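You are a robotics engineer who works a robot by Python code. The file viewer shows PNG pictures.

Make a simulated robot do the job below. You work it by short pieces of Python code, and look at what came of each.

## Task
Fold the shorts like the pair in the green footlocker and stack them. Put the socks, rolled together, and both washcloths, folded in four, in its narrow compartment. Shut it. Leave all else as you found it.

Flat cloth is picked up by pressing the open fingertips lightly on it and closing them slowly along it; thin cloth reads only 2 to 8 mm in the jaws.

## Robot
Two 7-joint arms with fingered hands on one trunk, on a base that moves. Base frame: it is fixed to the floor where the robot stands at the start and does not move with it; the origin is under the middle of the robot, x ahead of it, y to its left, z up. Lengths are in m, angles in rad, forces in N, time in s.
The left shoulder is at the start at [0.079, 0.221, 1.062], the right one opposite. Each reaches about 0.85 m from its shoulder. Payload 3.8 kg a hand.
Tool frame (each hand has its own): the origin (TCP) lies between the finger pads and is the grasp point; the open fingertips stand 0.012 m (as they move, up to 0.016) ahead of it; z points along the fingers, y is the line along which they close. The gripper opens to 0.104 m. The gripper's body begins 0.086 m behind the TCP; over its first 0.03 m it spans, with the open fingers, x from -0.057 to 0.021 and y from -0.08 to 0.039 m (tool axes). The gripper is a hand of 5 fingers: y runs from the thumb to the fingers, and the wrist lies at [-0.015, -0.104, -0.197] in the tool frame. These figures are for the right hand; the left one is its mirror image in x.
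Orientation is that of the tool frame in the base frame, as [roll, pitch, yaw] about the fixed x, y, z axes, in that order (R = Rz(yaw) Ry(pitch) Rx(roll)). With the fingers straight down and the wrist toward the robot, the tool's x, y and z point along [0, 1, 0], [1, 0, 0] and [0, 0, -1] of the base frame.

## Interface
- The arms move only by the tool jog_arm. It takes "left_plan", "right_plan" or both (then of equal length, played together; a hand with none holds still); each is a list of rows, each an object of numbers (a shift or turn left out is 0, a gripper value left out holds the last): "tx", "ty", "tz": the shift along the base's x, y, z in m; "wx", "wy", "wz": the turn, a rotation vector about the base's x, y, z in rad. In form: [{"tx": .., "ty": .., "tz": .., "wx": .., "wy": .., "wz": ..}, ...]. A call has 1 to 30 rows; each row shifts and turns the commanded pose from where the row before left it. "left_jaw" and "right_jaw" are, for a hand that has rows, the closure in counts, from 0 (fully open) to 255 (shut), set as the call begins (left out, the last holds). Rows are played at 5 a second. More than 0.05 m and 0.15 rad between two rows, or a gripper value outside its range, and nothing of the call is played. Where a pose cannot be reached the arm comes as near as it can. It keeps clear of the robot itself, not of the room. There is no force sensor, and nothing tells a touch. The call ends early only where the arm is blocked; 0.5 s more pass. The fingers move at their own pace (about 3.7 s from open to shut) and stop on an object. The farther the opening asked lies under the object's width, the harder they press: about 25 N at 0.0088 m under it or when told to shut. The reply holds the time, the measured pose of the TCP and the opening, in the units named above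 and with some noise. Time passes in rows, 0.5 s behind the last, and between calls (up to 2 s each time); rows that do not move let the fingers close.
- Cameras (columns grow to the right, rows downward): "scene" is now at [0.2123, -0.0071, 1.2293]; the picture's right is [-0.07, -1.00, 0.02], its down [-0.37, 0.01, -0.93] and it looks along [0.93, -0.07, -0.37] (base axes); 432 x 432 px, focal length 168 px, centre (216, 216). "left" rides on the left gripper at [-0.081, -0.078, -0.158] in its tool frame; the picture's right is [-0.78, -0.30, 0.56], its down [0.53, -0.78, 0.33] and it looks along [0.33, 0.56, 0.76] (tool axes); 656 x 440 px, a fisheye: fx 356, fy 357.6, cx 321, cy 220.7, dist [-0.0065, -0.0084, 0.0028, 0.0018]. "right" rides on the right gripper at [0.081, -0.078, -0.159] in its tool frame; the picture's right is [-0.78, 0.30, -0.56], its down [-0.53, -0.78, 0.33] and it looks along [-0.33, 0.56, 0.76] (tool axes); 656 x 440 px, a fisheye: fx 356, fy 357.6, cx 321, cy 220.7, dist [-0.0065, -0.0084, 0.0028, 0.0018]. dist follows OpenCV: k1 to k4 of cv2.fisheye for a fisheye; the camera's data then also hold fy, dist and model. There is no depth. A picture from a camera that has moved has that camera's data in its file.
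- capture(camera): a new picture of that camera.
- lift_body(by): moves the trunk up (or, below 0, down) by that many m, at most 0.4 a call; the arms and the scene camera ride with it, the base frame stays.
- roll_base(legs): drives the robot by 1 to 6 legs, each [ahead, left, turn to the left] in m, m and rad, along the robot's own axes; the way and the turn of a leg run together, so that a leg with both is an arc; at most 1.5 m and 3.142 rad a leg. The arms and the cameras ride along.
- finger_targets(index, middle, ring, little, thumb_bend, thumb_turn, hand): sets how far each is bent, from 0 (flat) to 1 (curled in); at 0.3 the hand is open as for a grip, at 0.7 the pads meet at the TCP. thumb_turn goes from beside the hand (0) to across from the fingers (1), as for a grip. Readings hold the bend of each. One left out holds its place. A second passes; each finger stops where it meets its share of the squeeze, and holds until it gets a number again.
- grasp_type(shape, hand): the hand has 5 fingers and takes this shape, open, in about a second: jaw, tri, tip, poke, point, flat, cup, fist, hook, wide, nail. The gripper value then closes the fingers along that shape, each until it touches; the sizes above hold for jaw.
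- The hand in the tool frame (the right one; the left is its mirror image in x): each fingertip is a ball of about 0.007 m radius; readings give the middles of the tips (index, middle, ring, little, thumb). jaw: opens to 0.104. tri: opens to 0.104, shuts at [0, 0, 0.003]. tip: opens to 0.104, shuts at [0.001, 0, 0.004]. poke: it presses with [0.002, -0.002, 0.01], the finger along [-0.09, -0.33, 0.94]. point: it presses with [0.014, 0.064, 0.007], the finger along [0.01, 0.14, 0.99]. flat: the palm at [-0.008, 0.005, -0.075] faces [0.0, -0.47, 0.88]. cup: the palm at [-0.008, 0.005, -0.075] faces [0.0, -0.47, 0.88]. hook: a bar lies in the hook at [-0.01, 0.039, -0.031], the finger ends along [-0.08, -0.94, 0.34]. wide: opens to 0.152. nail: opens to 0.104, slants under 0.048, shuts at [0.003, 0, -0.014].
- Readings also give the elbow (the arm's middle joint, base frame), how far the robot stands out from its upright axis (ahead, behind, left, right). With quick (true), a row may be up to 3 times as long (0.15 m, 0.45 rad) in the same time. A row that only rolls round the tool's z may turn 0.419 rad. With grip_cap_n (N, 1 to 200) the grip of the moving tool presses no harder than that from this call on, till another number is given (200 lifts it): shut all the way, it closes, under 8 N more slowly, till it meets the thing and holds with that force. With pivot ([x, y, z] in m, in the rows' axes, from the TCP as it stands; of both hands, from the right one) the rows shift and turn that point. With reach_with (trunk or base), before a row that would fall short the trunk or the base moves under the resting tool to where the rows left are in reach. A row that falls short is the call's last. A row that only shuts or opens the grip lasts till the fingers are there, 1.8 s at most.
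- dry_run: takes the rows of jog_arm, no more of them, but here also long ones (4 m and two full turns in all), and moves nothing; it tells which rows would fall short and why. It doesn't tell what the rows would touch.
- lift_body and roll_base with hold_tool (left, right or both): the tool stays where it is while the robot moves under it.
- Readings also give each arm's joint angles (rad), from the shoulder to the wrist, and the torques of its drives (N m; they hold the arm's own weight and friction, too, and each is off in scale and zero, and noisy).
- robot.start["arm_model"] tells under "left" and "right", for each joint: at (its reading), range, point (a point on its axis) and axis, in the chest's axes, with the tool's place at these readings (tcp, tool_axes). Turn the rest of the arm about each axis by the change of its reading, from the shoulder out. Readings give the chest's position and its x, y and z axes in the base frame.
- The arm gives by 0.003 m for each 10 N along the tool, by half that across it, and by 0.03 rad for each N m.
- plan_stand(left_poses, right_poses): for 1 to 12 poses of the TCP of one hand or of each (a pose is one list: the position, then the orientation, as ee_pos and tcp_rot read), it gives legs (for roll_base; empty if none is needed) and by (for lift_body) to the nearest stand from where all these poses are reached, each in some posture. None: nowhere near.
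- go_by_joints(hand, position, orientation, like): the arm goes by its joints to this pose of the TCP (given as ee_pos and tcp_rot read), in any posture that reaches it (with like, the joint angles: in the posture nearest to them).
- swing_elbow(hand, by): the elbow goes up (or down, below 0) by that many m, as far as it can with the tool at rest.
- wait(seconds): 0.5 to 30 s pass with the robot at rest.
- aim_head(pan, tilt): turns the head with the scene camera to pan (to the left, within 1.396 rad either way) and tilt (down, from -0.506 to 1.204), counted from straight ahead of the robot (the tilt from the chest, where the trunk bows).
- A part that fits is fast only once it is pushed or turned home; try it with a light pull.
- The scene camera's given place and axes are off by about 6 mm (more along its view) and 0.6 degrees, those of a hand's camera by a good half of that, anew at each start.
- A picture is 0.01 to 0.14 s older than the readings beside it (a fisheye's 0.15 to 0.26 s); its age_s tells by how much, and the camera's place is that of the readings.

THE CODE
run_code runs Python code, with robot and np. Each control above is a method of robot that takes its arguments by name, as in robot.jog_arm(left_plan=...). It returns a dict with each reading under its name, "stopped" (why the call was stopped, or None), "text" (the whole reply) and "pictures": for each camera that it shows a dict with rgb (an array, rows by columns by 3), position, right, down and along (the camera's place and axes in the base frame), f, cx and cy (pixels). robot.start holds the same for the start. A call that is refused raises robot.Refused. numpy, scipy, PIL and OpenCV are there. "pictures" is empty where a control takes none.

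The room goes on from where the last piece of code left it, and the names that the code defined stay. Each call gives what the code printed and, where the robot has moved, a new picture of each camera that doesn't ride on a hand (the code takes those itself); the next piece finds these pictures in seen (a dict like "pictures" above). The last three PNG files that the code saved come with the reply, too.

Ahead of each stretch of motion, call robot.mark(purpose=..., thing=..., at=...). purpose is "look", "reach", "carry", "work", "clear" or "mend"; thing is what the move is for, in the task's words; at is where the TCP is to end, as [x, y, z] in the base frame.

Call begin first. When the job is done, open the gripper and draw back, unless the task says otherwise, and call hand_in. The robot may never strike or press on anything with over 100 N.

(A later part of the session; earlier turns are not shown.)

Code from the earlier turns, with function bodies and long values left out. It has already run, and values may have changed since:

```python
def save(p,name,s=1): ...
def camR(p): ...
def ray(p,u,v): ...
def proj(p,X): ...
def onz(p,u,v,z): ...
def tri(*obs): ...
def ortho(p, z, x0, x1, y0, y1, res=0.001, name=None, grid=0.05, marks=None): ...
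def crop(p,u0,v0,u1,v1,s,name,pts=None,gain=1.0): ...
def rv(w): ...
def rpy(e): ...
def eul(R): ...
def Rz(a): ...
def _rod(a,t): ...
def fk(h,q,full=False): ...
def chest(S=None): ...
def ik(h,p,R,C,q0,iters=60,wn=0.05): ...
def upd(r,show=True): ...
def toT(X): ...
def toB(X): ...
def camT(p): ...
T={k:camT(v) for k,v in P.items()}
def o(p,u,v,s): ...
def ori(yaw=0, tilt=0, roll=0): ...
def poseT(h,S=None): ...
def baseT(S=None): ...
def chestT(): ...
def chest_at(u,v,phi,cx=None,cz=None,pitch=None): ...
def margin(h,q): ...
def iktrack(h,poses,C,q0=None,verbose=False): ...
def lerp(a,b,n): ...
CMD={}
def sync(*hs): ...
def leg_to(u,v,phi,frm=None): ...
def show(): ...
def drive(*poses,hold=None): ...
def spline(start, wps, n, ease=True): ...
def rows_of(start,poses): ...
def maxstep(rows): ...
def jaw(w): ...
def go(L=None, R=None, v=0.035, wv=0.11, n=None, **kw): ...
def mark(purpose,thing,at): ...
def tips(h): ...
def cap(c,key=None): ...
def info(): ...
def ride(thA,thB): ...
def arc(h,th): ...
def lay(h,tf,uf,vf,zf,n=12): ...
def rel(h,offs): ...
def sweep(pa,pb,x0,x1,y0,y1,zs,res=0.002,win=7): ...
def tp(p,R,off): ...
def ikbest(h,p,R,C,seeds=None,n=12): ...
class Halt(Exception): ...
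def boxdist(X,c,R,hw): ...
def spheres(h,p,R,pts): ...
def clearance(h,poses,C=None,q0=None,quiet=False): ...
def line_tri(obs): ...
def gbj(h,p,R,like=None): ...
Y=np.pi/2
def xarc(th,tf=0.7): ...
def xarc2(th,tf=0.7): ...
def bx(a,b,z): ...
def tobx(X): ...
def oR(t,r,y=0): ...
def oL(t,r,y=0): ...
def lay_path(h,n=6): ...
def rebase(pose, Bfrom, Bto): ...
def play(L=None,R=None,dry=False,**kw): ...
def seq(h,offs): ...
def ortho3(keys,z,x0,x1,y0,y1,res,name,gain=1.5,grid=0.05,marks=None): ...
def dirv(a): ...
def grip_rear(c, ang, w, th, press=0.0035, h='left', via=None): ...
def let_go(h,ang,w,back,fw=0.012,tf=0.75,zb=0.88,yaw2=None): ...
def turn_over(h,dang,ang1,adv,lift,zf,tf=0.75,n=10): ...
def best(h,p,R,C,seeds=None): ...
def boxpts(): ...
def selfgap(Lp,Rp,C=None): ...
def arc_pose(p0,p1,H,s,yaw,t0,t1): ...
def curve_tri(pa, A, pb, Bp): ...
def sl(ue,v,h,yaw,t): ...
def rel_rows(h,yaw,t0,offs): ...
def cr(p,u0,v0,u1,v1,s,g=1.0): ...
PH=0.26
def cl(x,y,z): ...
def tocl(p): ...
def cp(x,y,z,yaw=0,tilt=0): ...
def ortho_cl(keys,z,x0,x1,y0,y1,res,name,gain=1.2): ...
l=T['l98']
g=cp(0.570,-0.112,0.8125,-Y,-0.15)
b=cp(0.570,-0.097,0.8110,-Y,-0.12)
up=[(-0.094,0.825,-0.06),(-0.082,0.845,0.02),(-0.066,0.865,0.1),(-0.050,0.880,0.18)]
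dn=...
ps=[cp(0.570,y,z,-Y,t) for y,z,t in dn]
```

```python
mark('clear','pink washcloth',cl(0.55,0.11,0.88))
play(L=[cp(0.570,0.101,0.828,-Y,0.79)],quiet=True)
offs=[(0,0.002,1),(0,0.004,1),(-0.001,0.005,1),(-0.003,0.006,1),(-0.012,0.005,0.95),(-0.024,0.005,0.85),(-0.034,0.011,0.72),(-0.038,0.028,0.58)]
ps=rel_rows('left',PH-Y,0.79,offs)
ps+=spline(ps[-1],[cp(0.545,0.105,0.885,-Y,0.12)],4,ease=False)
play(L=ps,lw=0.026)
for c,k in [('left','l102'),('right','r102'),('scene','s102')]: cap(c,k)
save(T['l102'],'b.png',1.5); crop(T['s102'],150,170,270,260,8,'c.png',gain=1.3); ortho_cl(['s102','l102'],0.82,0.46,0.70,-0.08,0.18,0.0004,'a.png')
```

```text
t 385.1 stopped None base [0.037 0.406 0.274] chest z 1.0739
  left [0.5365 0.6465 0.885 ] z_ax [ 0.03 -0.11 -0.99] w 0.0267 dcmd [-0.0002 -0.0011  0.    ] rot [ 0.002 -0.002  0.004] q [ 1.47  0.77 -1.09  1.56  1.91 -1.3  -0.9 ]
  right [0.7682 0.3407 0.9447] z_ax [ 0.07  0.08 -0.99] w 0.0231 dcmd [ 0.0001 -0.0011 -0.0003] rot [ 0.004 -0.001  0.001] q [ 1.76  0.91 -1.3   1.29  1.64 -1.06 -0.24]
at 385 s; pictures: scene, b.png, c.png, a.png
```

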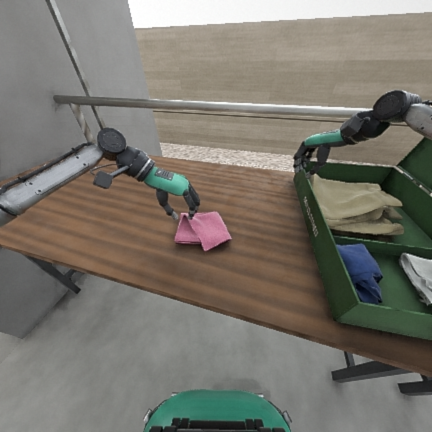

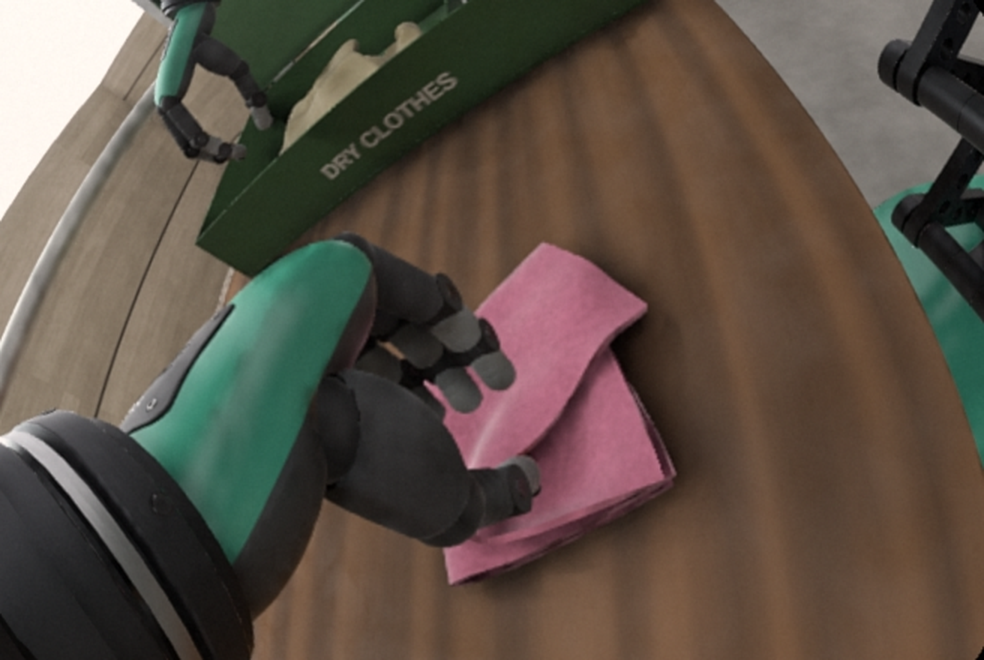

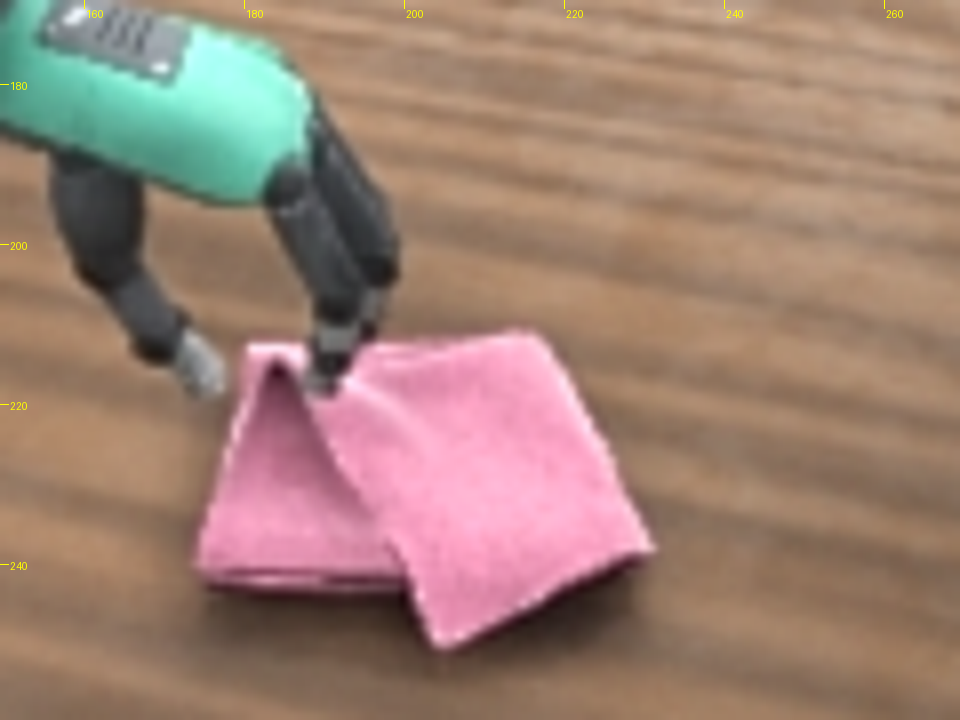

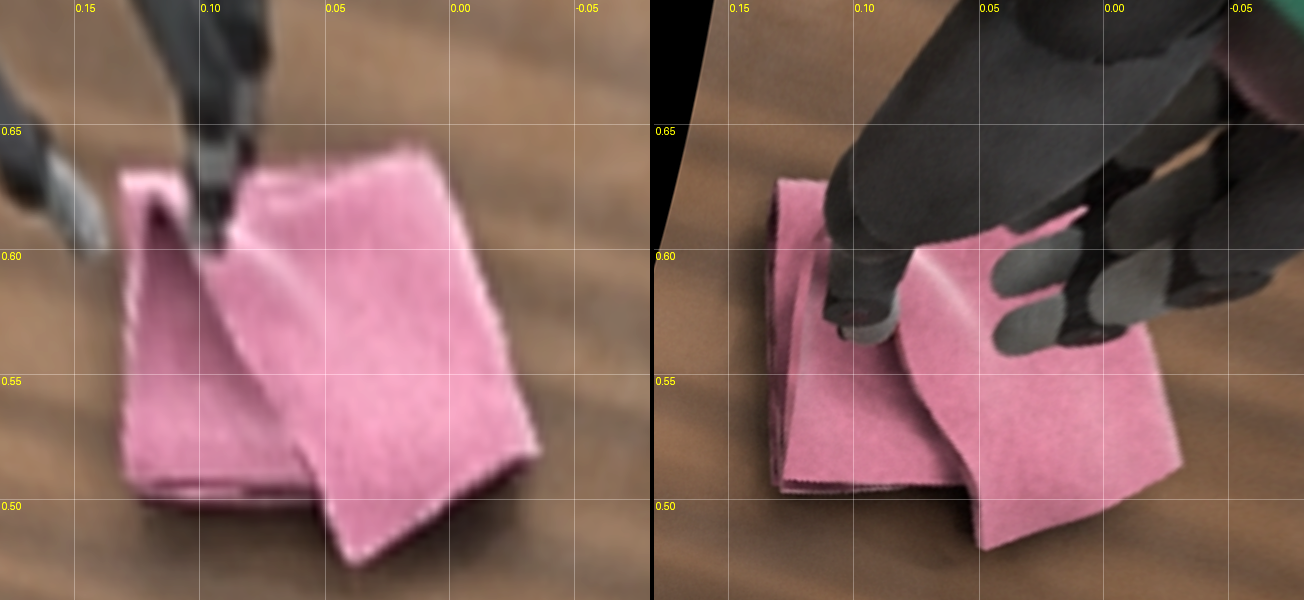

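```python
l,s_=T['l102'],T['s102']
for k,v in {'corner':[(l,648/1.5,306/1.5),(s_,204.8,250.7)],'loop':[(l,543/1.5,243/1.5),(s_,231,238)],'inner NL':[(l,663/1.5,476/1.5),(s_,173.8,240.5)],'FL':[(l,447/1.5,549/1.5),(s_,180,212)],'cross':[(l,608/1.5,347/1.5),(s_,200,241)]}.items():
    X,e=tri(*v); print(k,tocl(X).round(4),e)
crop(l,280,140,480,400,4,'a.png',gain=1.3)
```

```text
corner [0.4815 0.0403 0.8083] [0.001, 0.001]
loop [ 0.5166 -0.0334  0.8196] [0.0032, 0.0032]
inner NL [0.5073 0.129  0.8221] [0.001, 0.001]
FL [0.6031 0.1244 0.8477] [0.0012, 0.0012]
cross [0.5078 0.0552 0.8186] [0.0008, 0.0008]
at 385 s; pictures: a.png
```

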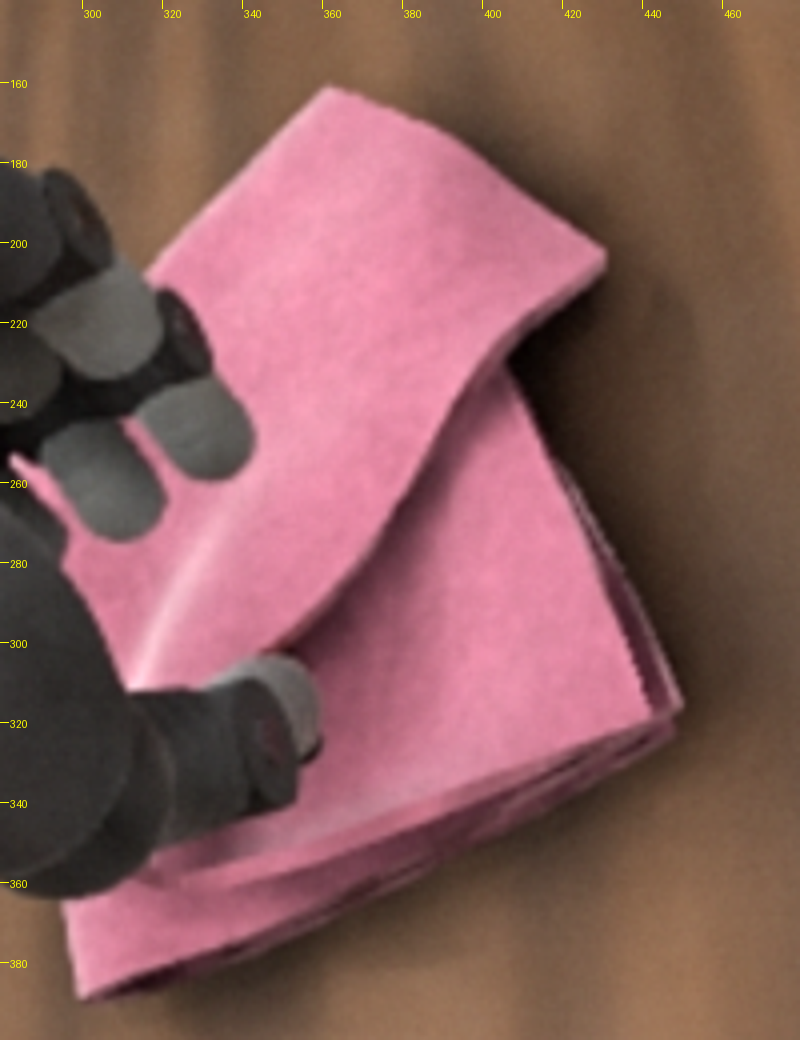

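```python
mark('mend','pink washcloth',cl(0.516,0.112,0.836))
g=cp(0.4875,0.0345,0.8145,-0.75,0.25)
go(L=[cp(0.497,0.052,0.865,-0.9,0.22),cp(0.4875,0.0345,0.838,-0.75,0.25),g],v=0.022,lw=0.025); info()
cap('left','l103'); crop(T['l103'],250,150,500,400,3.5,'a.png',gain=1.3)
b=cp(0.489,0.033,0.8115,-0.75,0.14)
play(L=lerp(g,b,5)+[b]*2,lw=0,quiet=True); info()
play(L=[cp(0.490,0.037,0.822,-0.78,0.18),cp(0.494,0.048,0.833,-0.84,0.24)])
for c,k in [('left','l104'),('scene','s104')]: cap(c,k)
crop(T['l104'],250,150,500,400,3.5,'b.png',gain=1.3); crop(T['s104'],150,170,270,270,8,'c.png',gain=1.3)
```

```text
t 388.1 stopped None base [0.037 0.406 0.274] chest z 1.0745
  left [0.4988 0.5636 0.8172] z_ax [ 0.22 -0.12 -0.97] w 0.0256 dcmd [-0.0005 -0.0011  0.0027] rot [ 0.    -0.005  0.001] q [ 1.24  0.93 -1.25  2.22  0.74 -0.86  0.61]
  right [0.7678 0.3409 0.9456] z_ax [ 0.07  0.08 -0.99] w 0.0231 dcmd [-0.0003 -0.0008  0.0006] rot [ 0.003 -0.002  0.   ] q [ 1.76  0.91 -1.3   1.29  1.64 -1.06 -0.24]
  left tq [8.3, 1.75, 3.59, 2.29, -0.19, 0.17, 0.06] bend [0.61, 0.6, 0.61, 0.61, 0.6, 1.0] tipz [0.8115 0.811  0.8156 0.8277 0.803 ]
  right tq [22.08, -0.83, 9.32, -0.47, 0.13, 1.19, 0.13] bend [0.61, 0.62, 0.61, 0.61, 0.61, 1.0] tipz [0.9369 0.9367 0.9392 0.9523 0.9336]
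  left tq [7.52, 1.76, 2.53, 1.34, 0.02, -0.26, 0.16] bend [0.7, 0.72, 0.72, 0.72, 0.7, 1.0] tipz [0.805  0.805  0.8084 0.8209 0.8084]
  right tq [23.26, -0.74, 9.49, -0.47, 0.13, 1.08, 0.14] bend [0.61, 0.62, 0.61, 0.61, 0.61, 1.0] tipz [0.9365 0.9361 0.9387 0.9517 0.9331]
t 391.1 stopped None base [0.037 0.406 0.274] chest z 1.0744
  left [0.5012 0.5795 0.8338] z_ax [ 0.2  -0.13 -0.97] w 0.0 dcmd [-0.0008  0.0001  0.0008] rot [ 0.002 -0.002 -0.002] q [ 1.29  0.98 -1.22  2.18  0.98 -0.82  0.39]
  right [0.768  0.3411 0.9458] z_ax [ 0.07  0.08 -0.99] w 0.0231 dcmd [-0.0001 -0.0007  0.0008] rot [ 0.004 -0.001  0.001] q [ 1.76  0.91 -1.3   1.29  1.64 -1.06 -0.24]
at 391 s; pictures: scene, a.png, b.png, c.png
```

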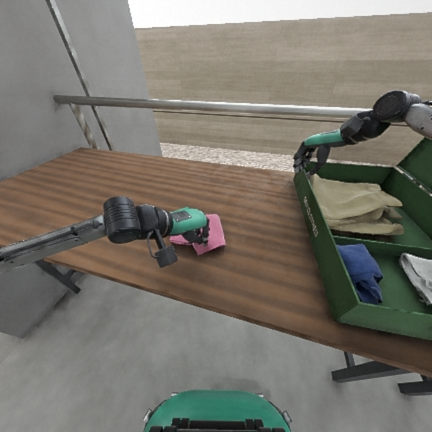

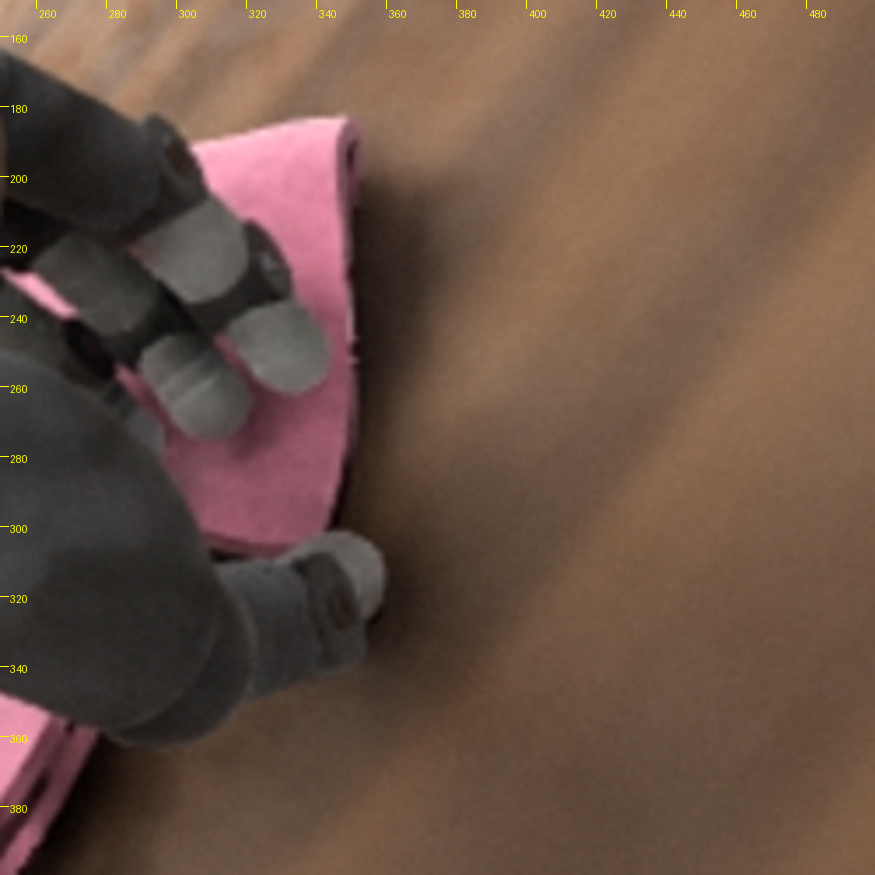

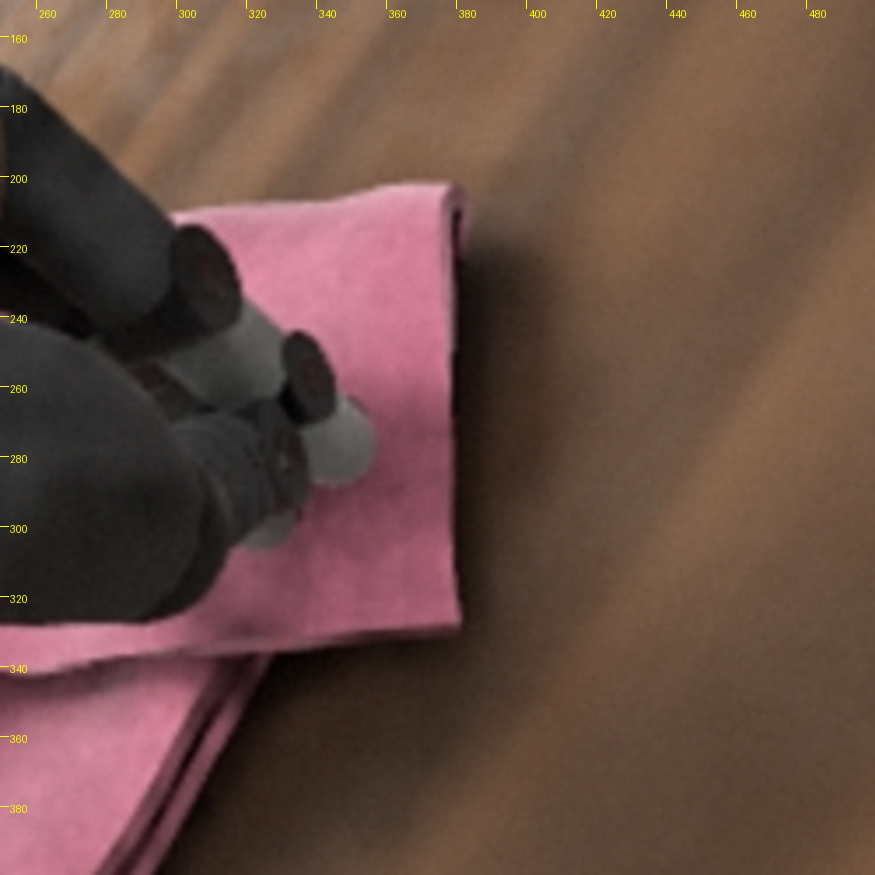

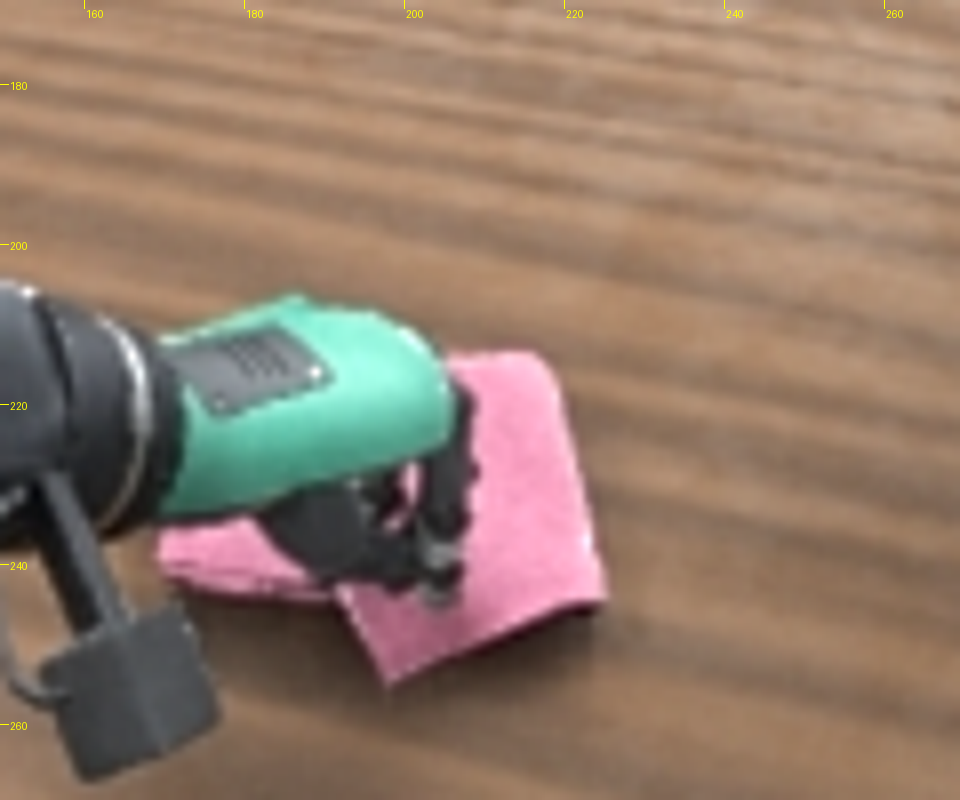

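```python
l,s_=T['l104'],T['s104']
for k,v in {'corner':[(l,381,328),(s_,198,255.3)],'loop':[(l,379,203),(s_,225.3,244)],'cross':[(l,322,335),(s_,192,244)]}.items():
    X,e=tri(*v); print(k,tocl(X).round(4),e,[tocl(onz(l,*v[0][1:],z)).round(3) for z in (0.806,0.82)])
ortho_cl(['s104','l104'],0.81,0.42,0.66,-0.06,0.20,0.0004,'a.png'); save(l,'b.png',1.5)
```

```text
corner [0.4717 0.0582 0.8032] [0.0006, 0.0006] [array([0.47 , 0.058, 0.806]), array([0.461, 0.06 , 0.82 ])]
loop [ 0.5037 -0.0183  0.8118] [0.0009, 0.0009] [array([ 0.508, -0.022,  0.806]), array([ 0.495, -0.013,  0.82 ])]
cross [0.4909 0.0748 0.8266] [0.0006, 0.0006] [array([0.509, 0.074, 0.806]), array([0.496, 0.074, 0.82 ])]
at 391 s; pictures: a.png, b.png
```

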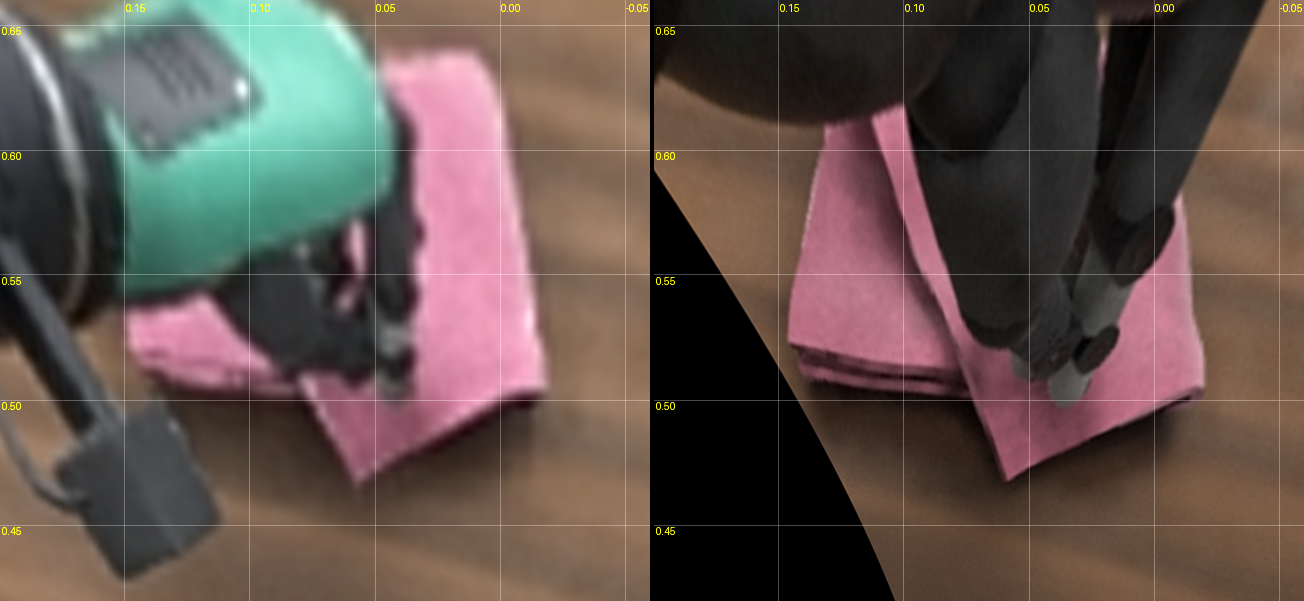

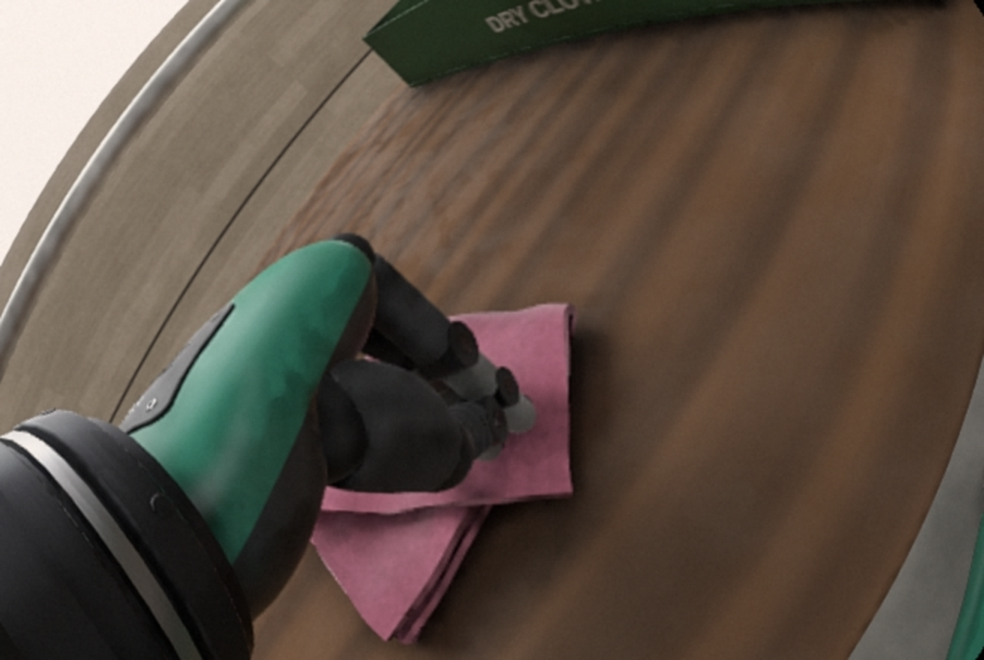

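```python
l,s_=T['l102'],T['s102']
A=[(422,215),(406,228),(395,243),(385,260),(372,279),(358,294),(345,303)]
Bp=np.array([(204.3,250.5),(202,245.5),(200,240.5),(197.5,236.5),(194.5,232),(191.5,226.5),(188.5,220.5),(186,216)])
for x in curve_tri(l,A,s_,Bp): print(tocl(x[0]).round(4),x[1])
print('two left views')
l2=T['l104']; B2=np.array([(381,329),(350,332),(322,335),(290,336),(260,340),(235,341),(215,340)])
print([tocl(onz(l2,*b,0.82)).round(3) for b in B2])
crop(l2,190,280,400,440,5,'a.png',gain=1.4); crop(T['l101'],230,150,470,400,4,'b.png',gain=1.4)
print([tocl(t).round(4) for t in tips('left')])
```

```text
[0.4917 0.0453 0.8093] [0.0001, 0.0001]
[0.5058 0.053  0.8176] [0.0001, 0.0001]
[0.5181 0.0591 0.8176] [0.0001, 0.0001]
[0.5308 0.066  0.8157] [0.0001, 0.0001]
[0.5451 0.0752 0.8175] [0.0001, 0.0001]
[0.5572 0.0831 0.8227] [0.0001, 0.0001]
[0.5648 0.0893 0.8319] [0.0001, 0.0001]
two left views
[array([0.461, 0.061, 0.82 ]), array([0.479, 0.067, 0.82 ]), array([0.496, 0.074, 0.82 ]), array([0.52 , 0.082, 0.82 ]), array([0.545, 0.093, 0.82 ]), array([0.57 , 0.103, 0.82 ]), array([0.595, 0.111, 0.82 ])]
[array([0.4888, 0.041 , 0.8304]), array([0.4976, 0.0565, 0.8297]), array([0.5094, 0.0692, 0.8347]), array([0.5234, 0.0772, 0.8454]), array([0.4949, 0.044 , 0.8355])]
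at 391 s; pictures: a.png, b.png
```

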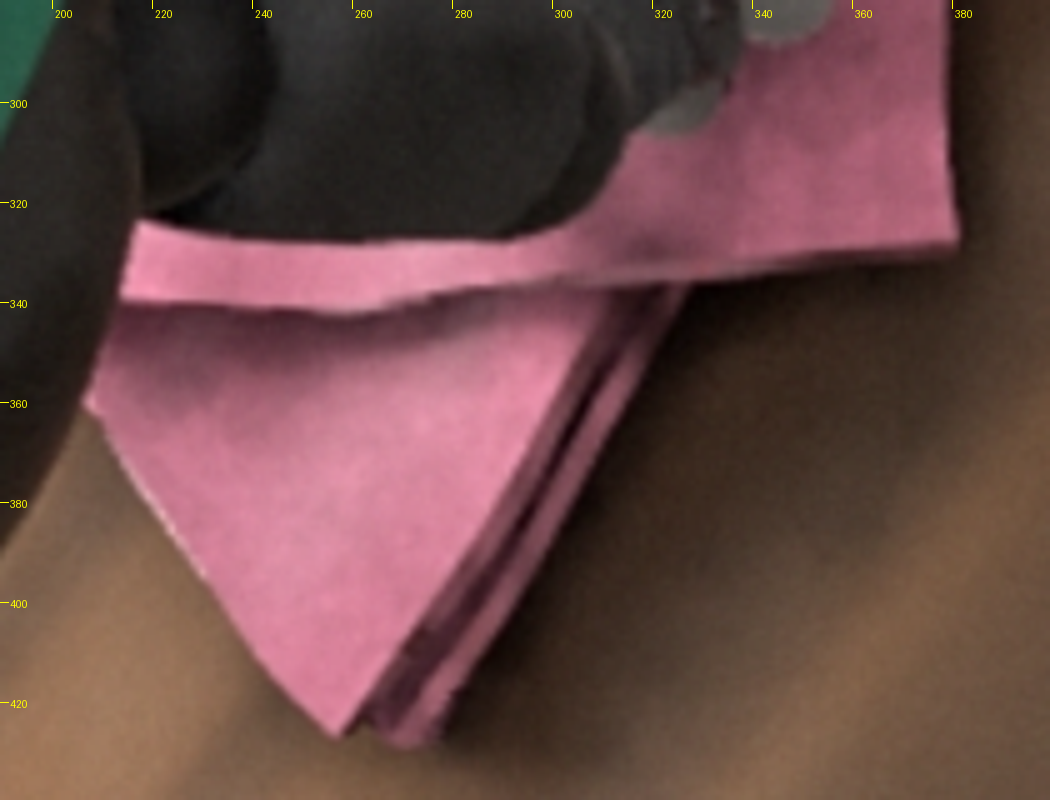

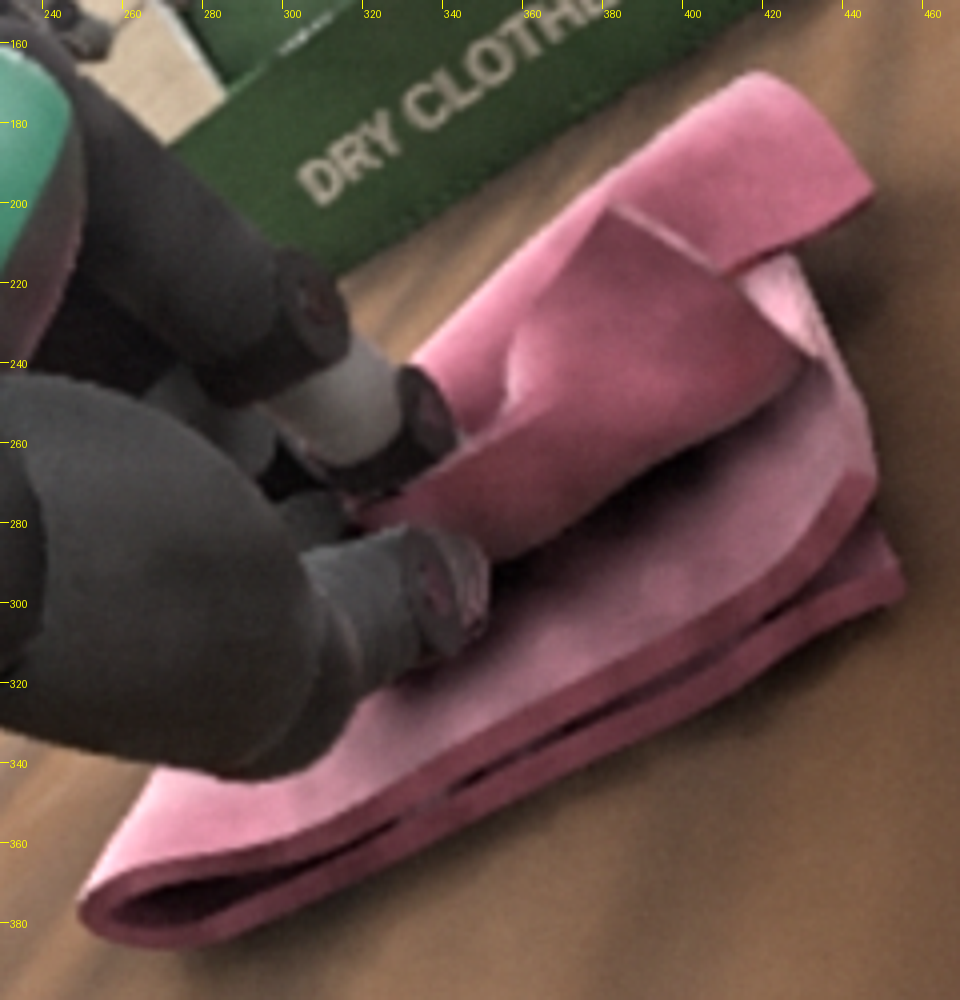

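```python
def thumb_pose(x,y,zb,yaw,tilt,half=0.022):
    R=ori(yaw=PH+yaw,tilt=tilt); return (cl(x,y,zb+0.007)-R@np.array([0,-half,0.003]),R)
yw=-1.3
a=thumb_pose(0.483,0.092,0.8005,yw,0.7); b=thumb_pose(0.4915,0.057,0.8000,yw,0.7)
ps=spline(CMD['left'],[cp(0.49,0.058,0.852,-1.0,0.42),(a[0]+[0,0,0.02],a[1]),a],9)
play(L=ps,dry=True); play(L=ps,lw=0.03); info(); print([tocl(t).round(4) for t in tips('left')])
cap('left','l105'); crop(T['l105'],230,150,480,400,4,'a.png',gain=1.4); cap('scene','s105'); crop(T['s105'],150,190,250,280,9,'c.png',gain=1.3)
```

```text
left near: {'table': (0.042, 'knuckles')} ikerr 0.000 margin 0.33 qend [ 0.75  1.02 -0.77  1.91  2.28 -0.66 -1.3 ]
{'left_plan': array([0.014, 0.123])}
every row is in reach
left fingertips at the last pose, as now bent (base frame): [[0.372, 0.676, 0.823], [0.385, 0.688, 0.823], [0.394, 0.7, 0.826], [0.403, 0.712, 0.837], [0.379, 0.679, 0.831]]
t 396.0 stopped None base [0.037 0.406 0.274] chest z 1.0739
  left [0.4874 0.6061 0.8253] z_ax [ 0.33 -0.55 -0.77] w 0.0298 dcmd [-0.0003 -0.0001  0.0013] rot [0.001 0.001 0.003] q [ 0.88  1.08 -0.94  1.92  2.41 -0.6  -1.38]
  right [0.7682 0.341  0.9453] z_ax [ 0.07  0.08 -0.99] w 0.0231 dcmd [ 0.0001 -0.0008  0.0003] rot [ 0.004 -0.001  0.001] q [ 1.77  0.91 -1.3   1.3   1.64 -1.06 -0.24]
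  left tq [8.99, 4.24, 5.24, 3.35, 0.36, 0.18, 0.1] bend [0.59, 0.59, 0.58, 0.59, 0.58, 1.0] tipz [0.8298 0.8293 0.8322 0.8429 0.8018]
  right tq [22.43, -0.81, 9.32, -0.78, 0.14, 1.13, 0.1] bend [0.61, 0.62, 0.61, 0.61, 0.61, 1.0] tipz [0.9367 0.9363 0.9389 0.9519 0.9333]
[array([0.4865, 0.0571, 0.8368]), array([0.5025, 0.0621, 0.8363]), array([0.5179, 0.0676, 0.8392]), array([0.5301, 0.0786, 0.8499]), array([0.4828, 0.092 , 0.8088])]
at 396 s; pictures: scene, a.png, c.png
```

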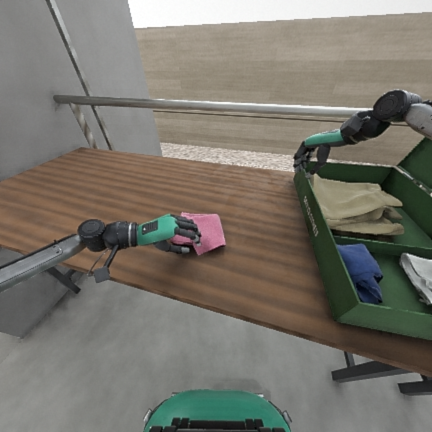

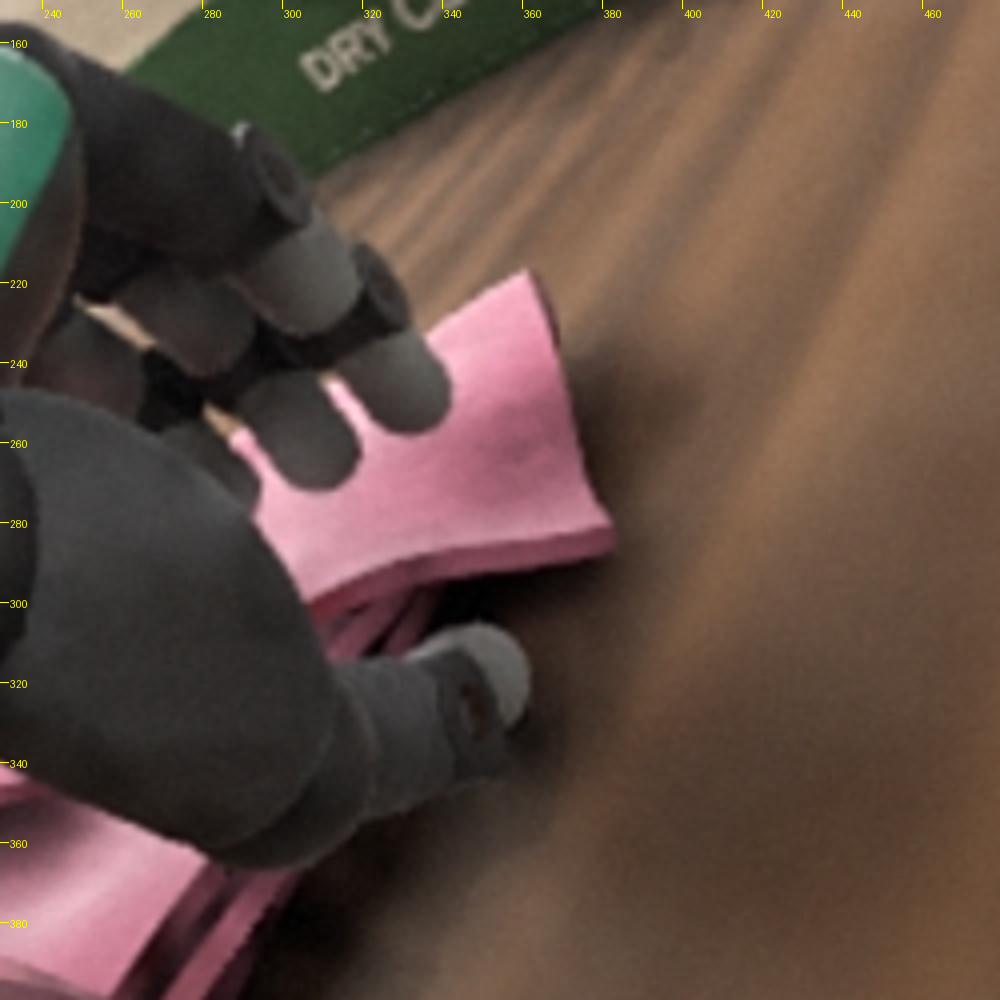

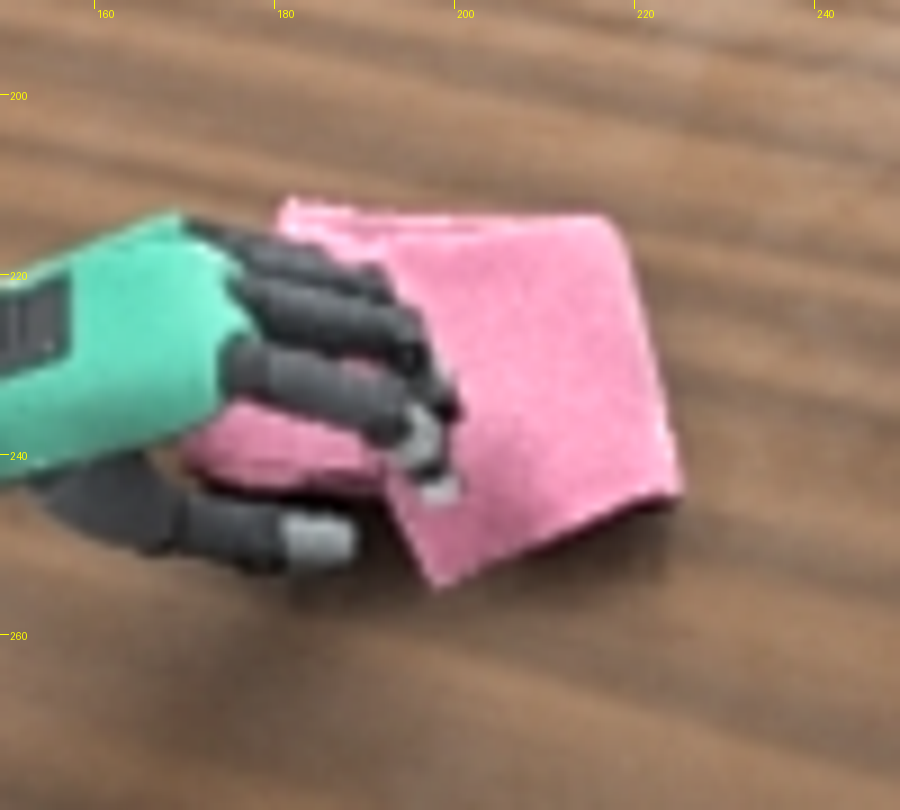

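```python
b=thumb_pose(0.4935,0.056,0.8005,yw,0.68)
m=thumb_pose(0.491,0.076,0.8005,yw,0.69)
play(L=spline(CMD['left'],[m,b],6)); print([tocl(t).round(4) for t in tips('left')])
cap('left','l106'); crop(T['l106'],230,150,480,400,4,'a.png',gain=1.4); cap('scene','s106'); crop(T['s106'],150,190,250,280,9,'c.png',gain=1.3)
```

```text
t 397.6 stopped None base [0.037 0.406 0.274] chest z 1.074
  left [0.5066 0.5747 0.8261] z_ax [ 0.32 -0.54 -0.78] w 0.0309 dcmd [-0.0006  0.0008  0.0024] rot [-0.002 -0.002  0.001] q [ 0.98  0.99 -1.03  1.9   2.28 -0.55 -1.24]
  right [0.768  0.341  0.9454] z_ax [ 0.07  0.08 -0.99] w 0.0231 dcmd [-0.0001 -0.0008  0.0004] rot [ 0.003 -0.002  0.   ] q [ 1.77  0.91 -1.3   1.3   1.64 -1.06 -0.24]
[array([0.4971, 0.0215, 0.8373]), array([0.513 , 0.0265, 0.8368]), array([0.5285, 0.032 , 0.8397]), array([0.5408, 0.0428, 0.8506]), array([0.494 , 0.0575, 0.81  ])]
at 398 s; pictures: scene, a.png, c.png
```

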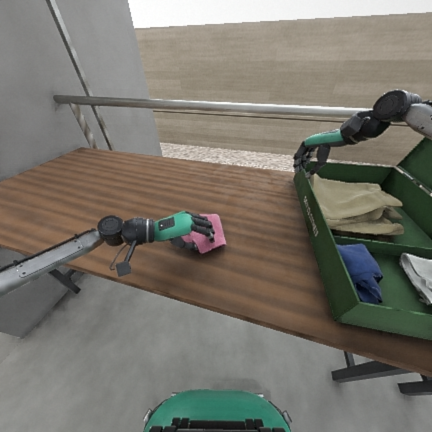

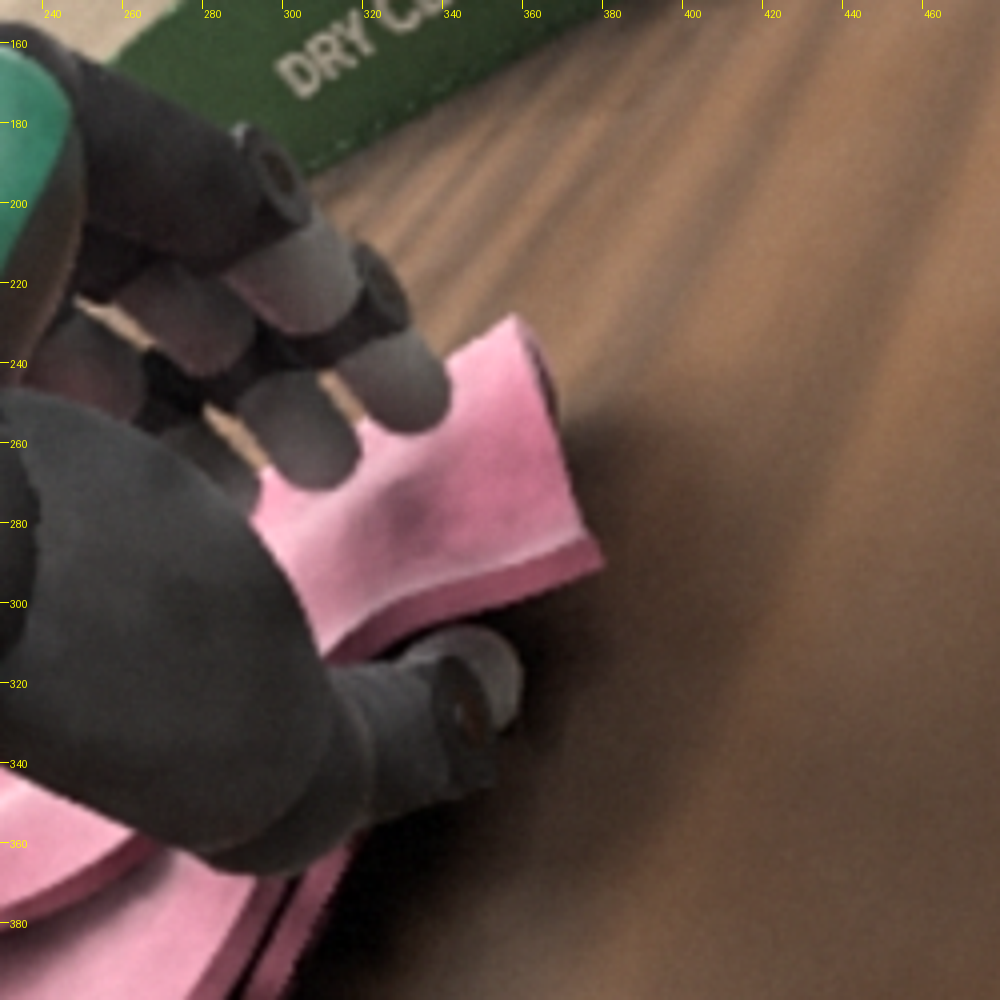

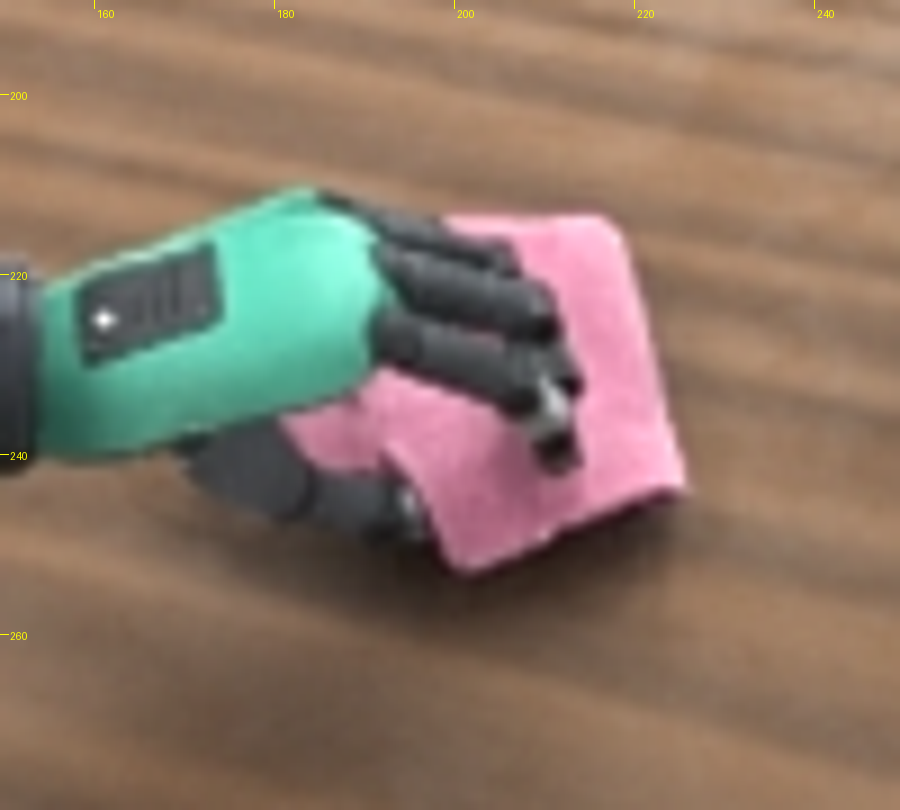

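```python
b=thumb_pose(0.4935,0.044,0.8005,yw,0.68)
play(L=lerp(CMD['left'],b,3),quiet=True)
cap('left','l107'); crop(T['l107'],230,150,480,400,4,'a.png',gain=1.4); cap('scene','s107'); crop(T['s107'],150,190,250,280,9,'c.png',gain=1.3)
```

```text
at 399 s; pictures: scene, a.png, c.png
```

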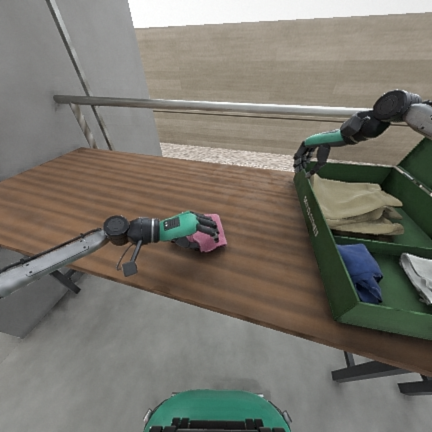

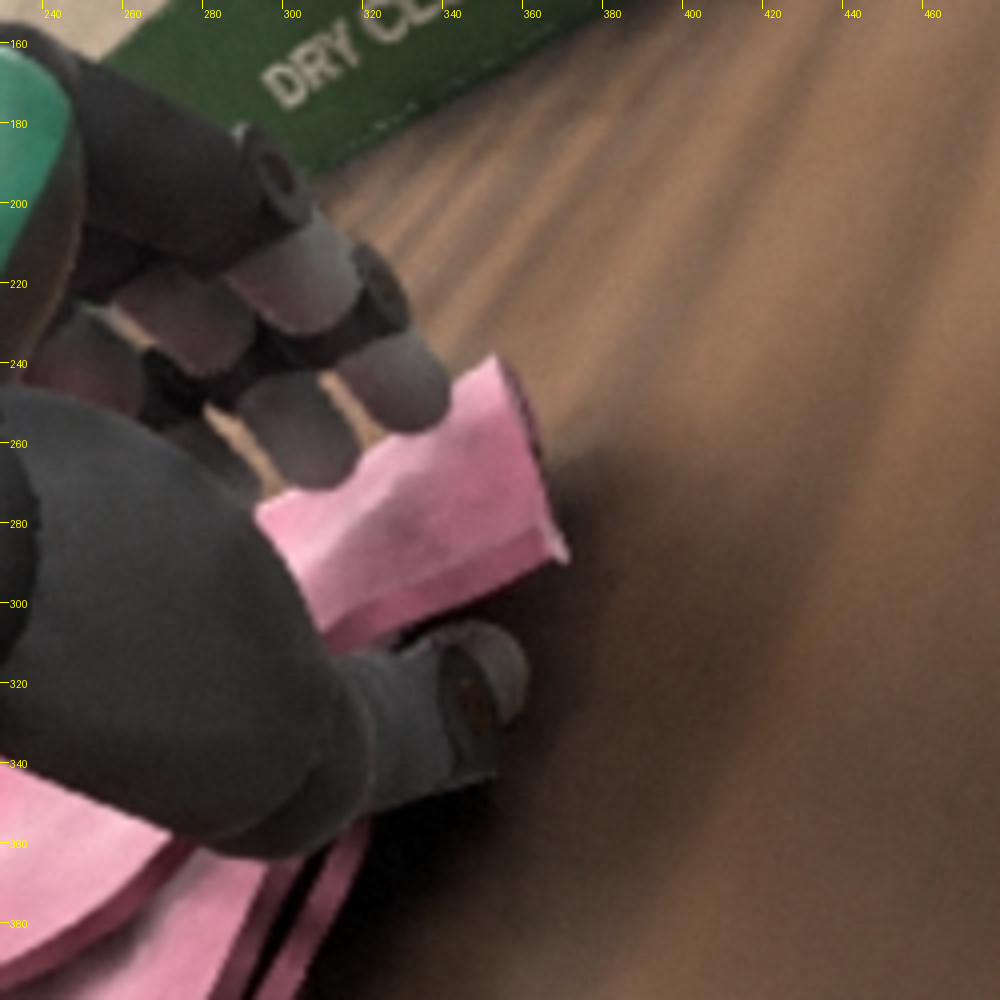

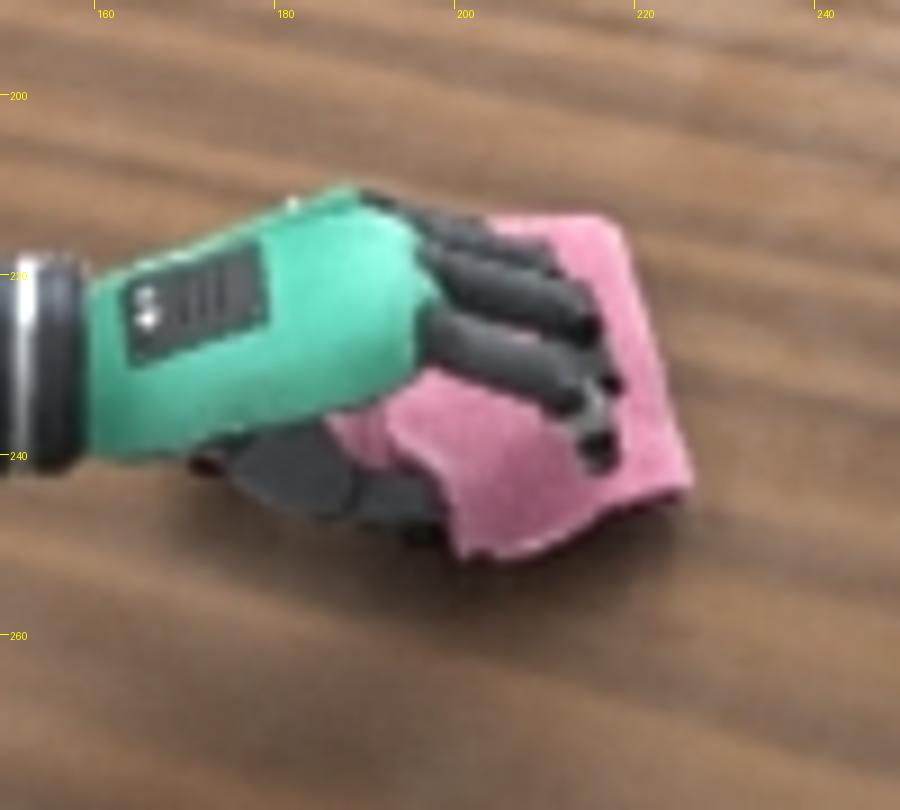

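```python
a=CMD['left']; pl=tocl(a[0]); print(pl)
b=cp(pl[0]-0.001,pl[1]+0.007,0.830,yw,0.66)
play(L=lerp(a,b,6)+[b],lw=0,quiet=True); info()
play(L=[cp(0.498,0.046,0.833,yw-0.04,0.66),cp(0.501,0.062,0.836,yw-0.1,0.66),cp(0.506,0.080,0.838,yw-0.18,0.66)])
cap('left','l108'); crop(T['l108'],230,150,480,420,3.7,'a.png',gain=1.4); cap('scene','s108'); crop(T['s108'],150,190,250,280,9,'c.png',gain=1.3)
```

```text
[0.49757139 0.02933443 0.82366616]
  left tq [9.97, 2.78, 6.16, 3.52, 0.49, 0.28, 0.07] bend [0.69, 0.7, 0.72, 0.72, 0.7, 1.0] tipz [0.8223 0.8238 0.8241 0.8352 0.8155]
  right tq [22.58, -0.67, 9.51, -0.51, 0.1, 1.09, 0.13] bend [0.61, 0.62, 0.61, 0.61, 0.61, 1.0] tipz [0.9366 0.9362 0.9388 0.9518 0.9332]
t 401.6 stopped None base [0.037 0.406 0.274] chest z 1.0742
  left [0.5057 0.6133 0.8394] z_ax [ 0.21 -0.58 -0.79] w 0.0 dcmd [ 0.0003 -0.0001  0.0014] rot [-0.001 -0.001  0.001] q [ 1.04  0.96 -0.97  1.72  2.39 -0.89 -1.36]
  right [0.7685 0.341  0.9447] z_ax [ 0.07  0.08 -0.99] w 0.0231 dcmd [ 0.0004 -0.0008 -0.0003] rot [ 0.004 -0.001  0.001] q [ 1.76  0.91 -1.3   1.3   1.64 -1.06 -0.24]
at 402 s; pictures: scene, a.png, c.png
```

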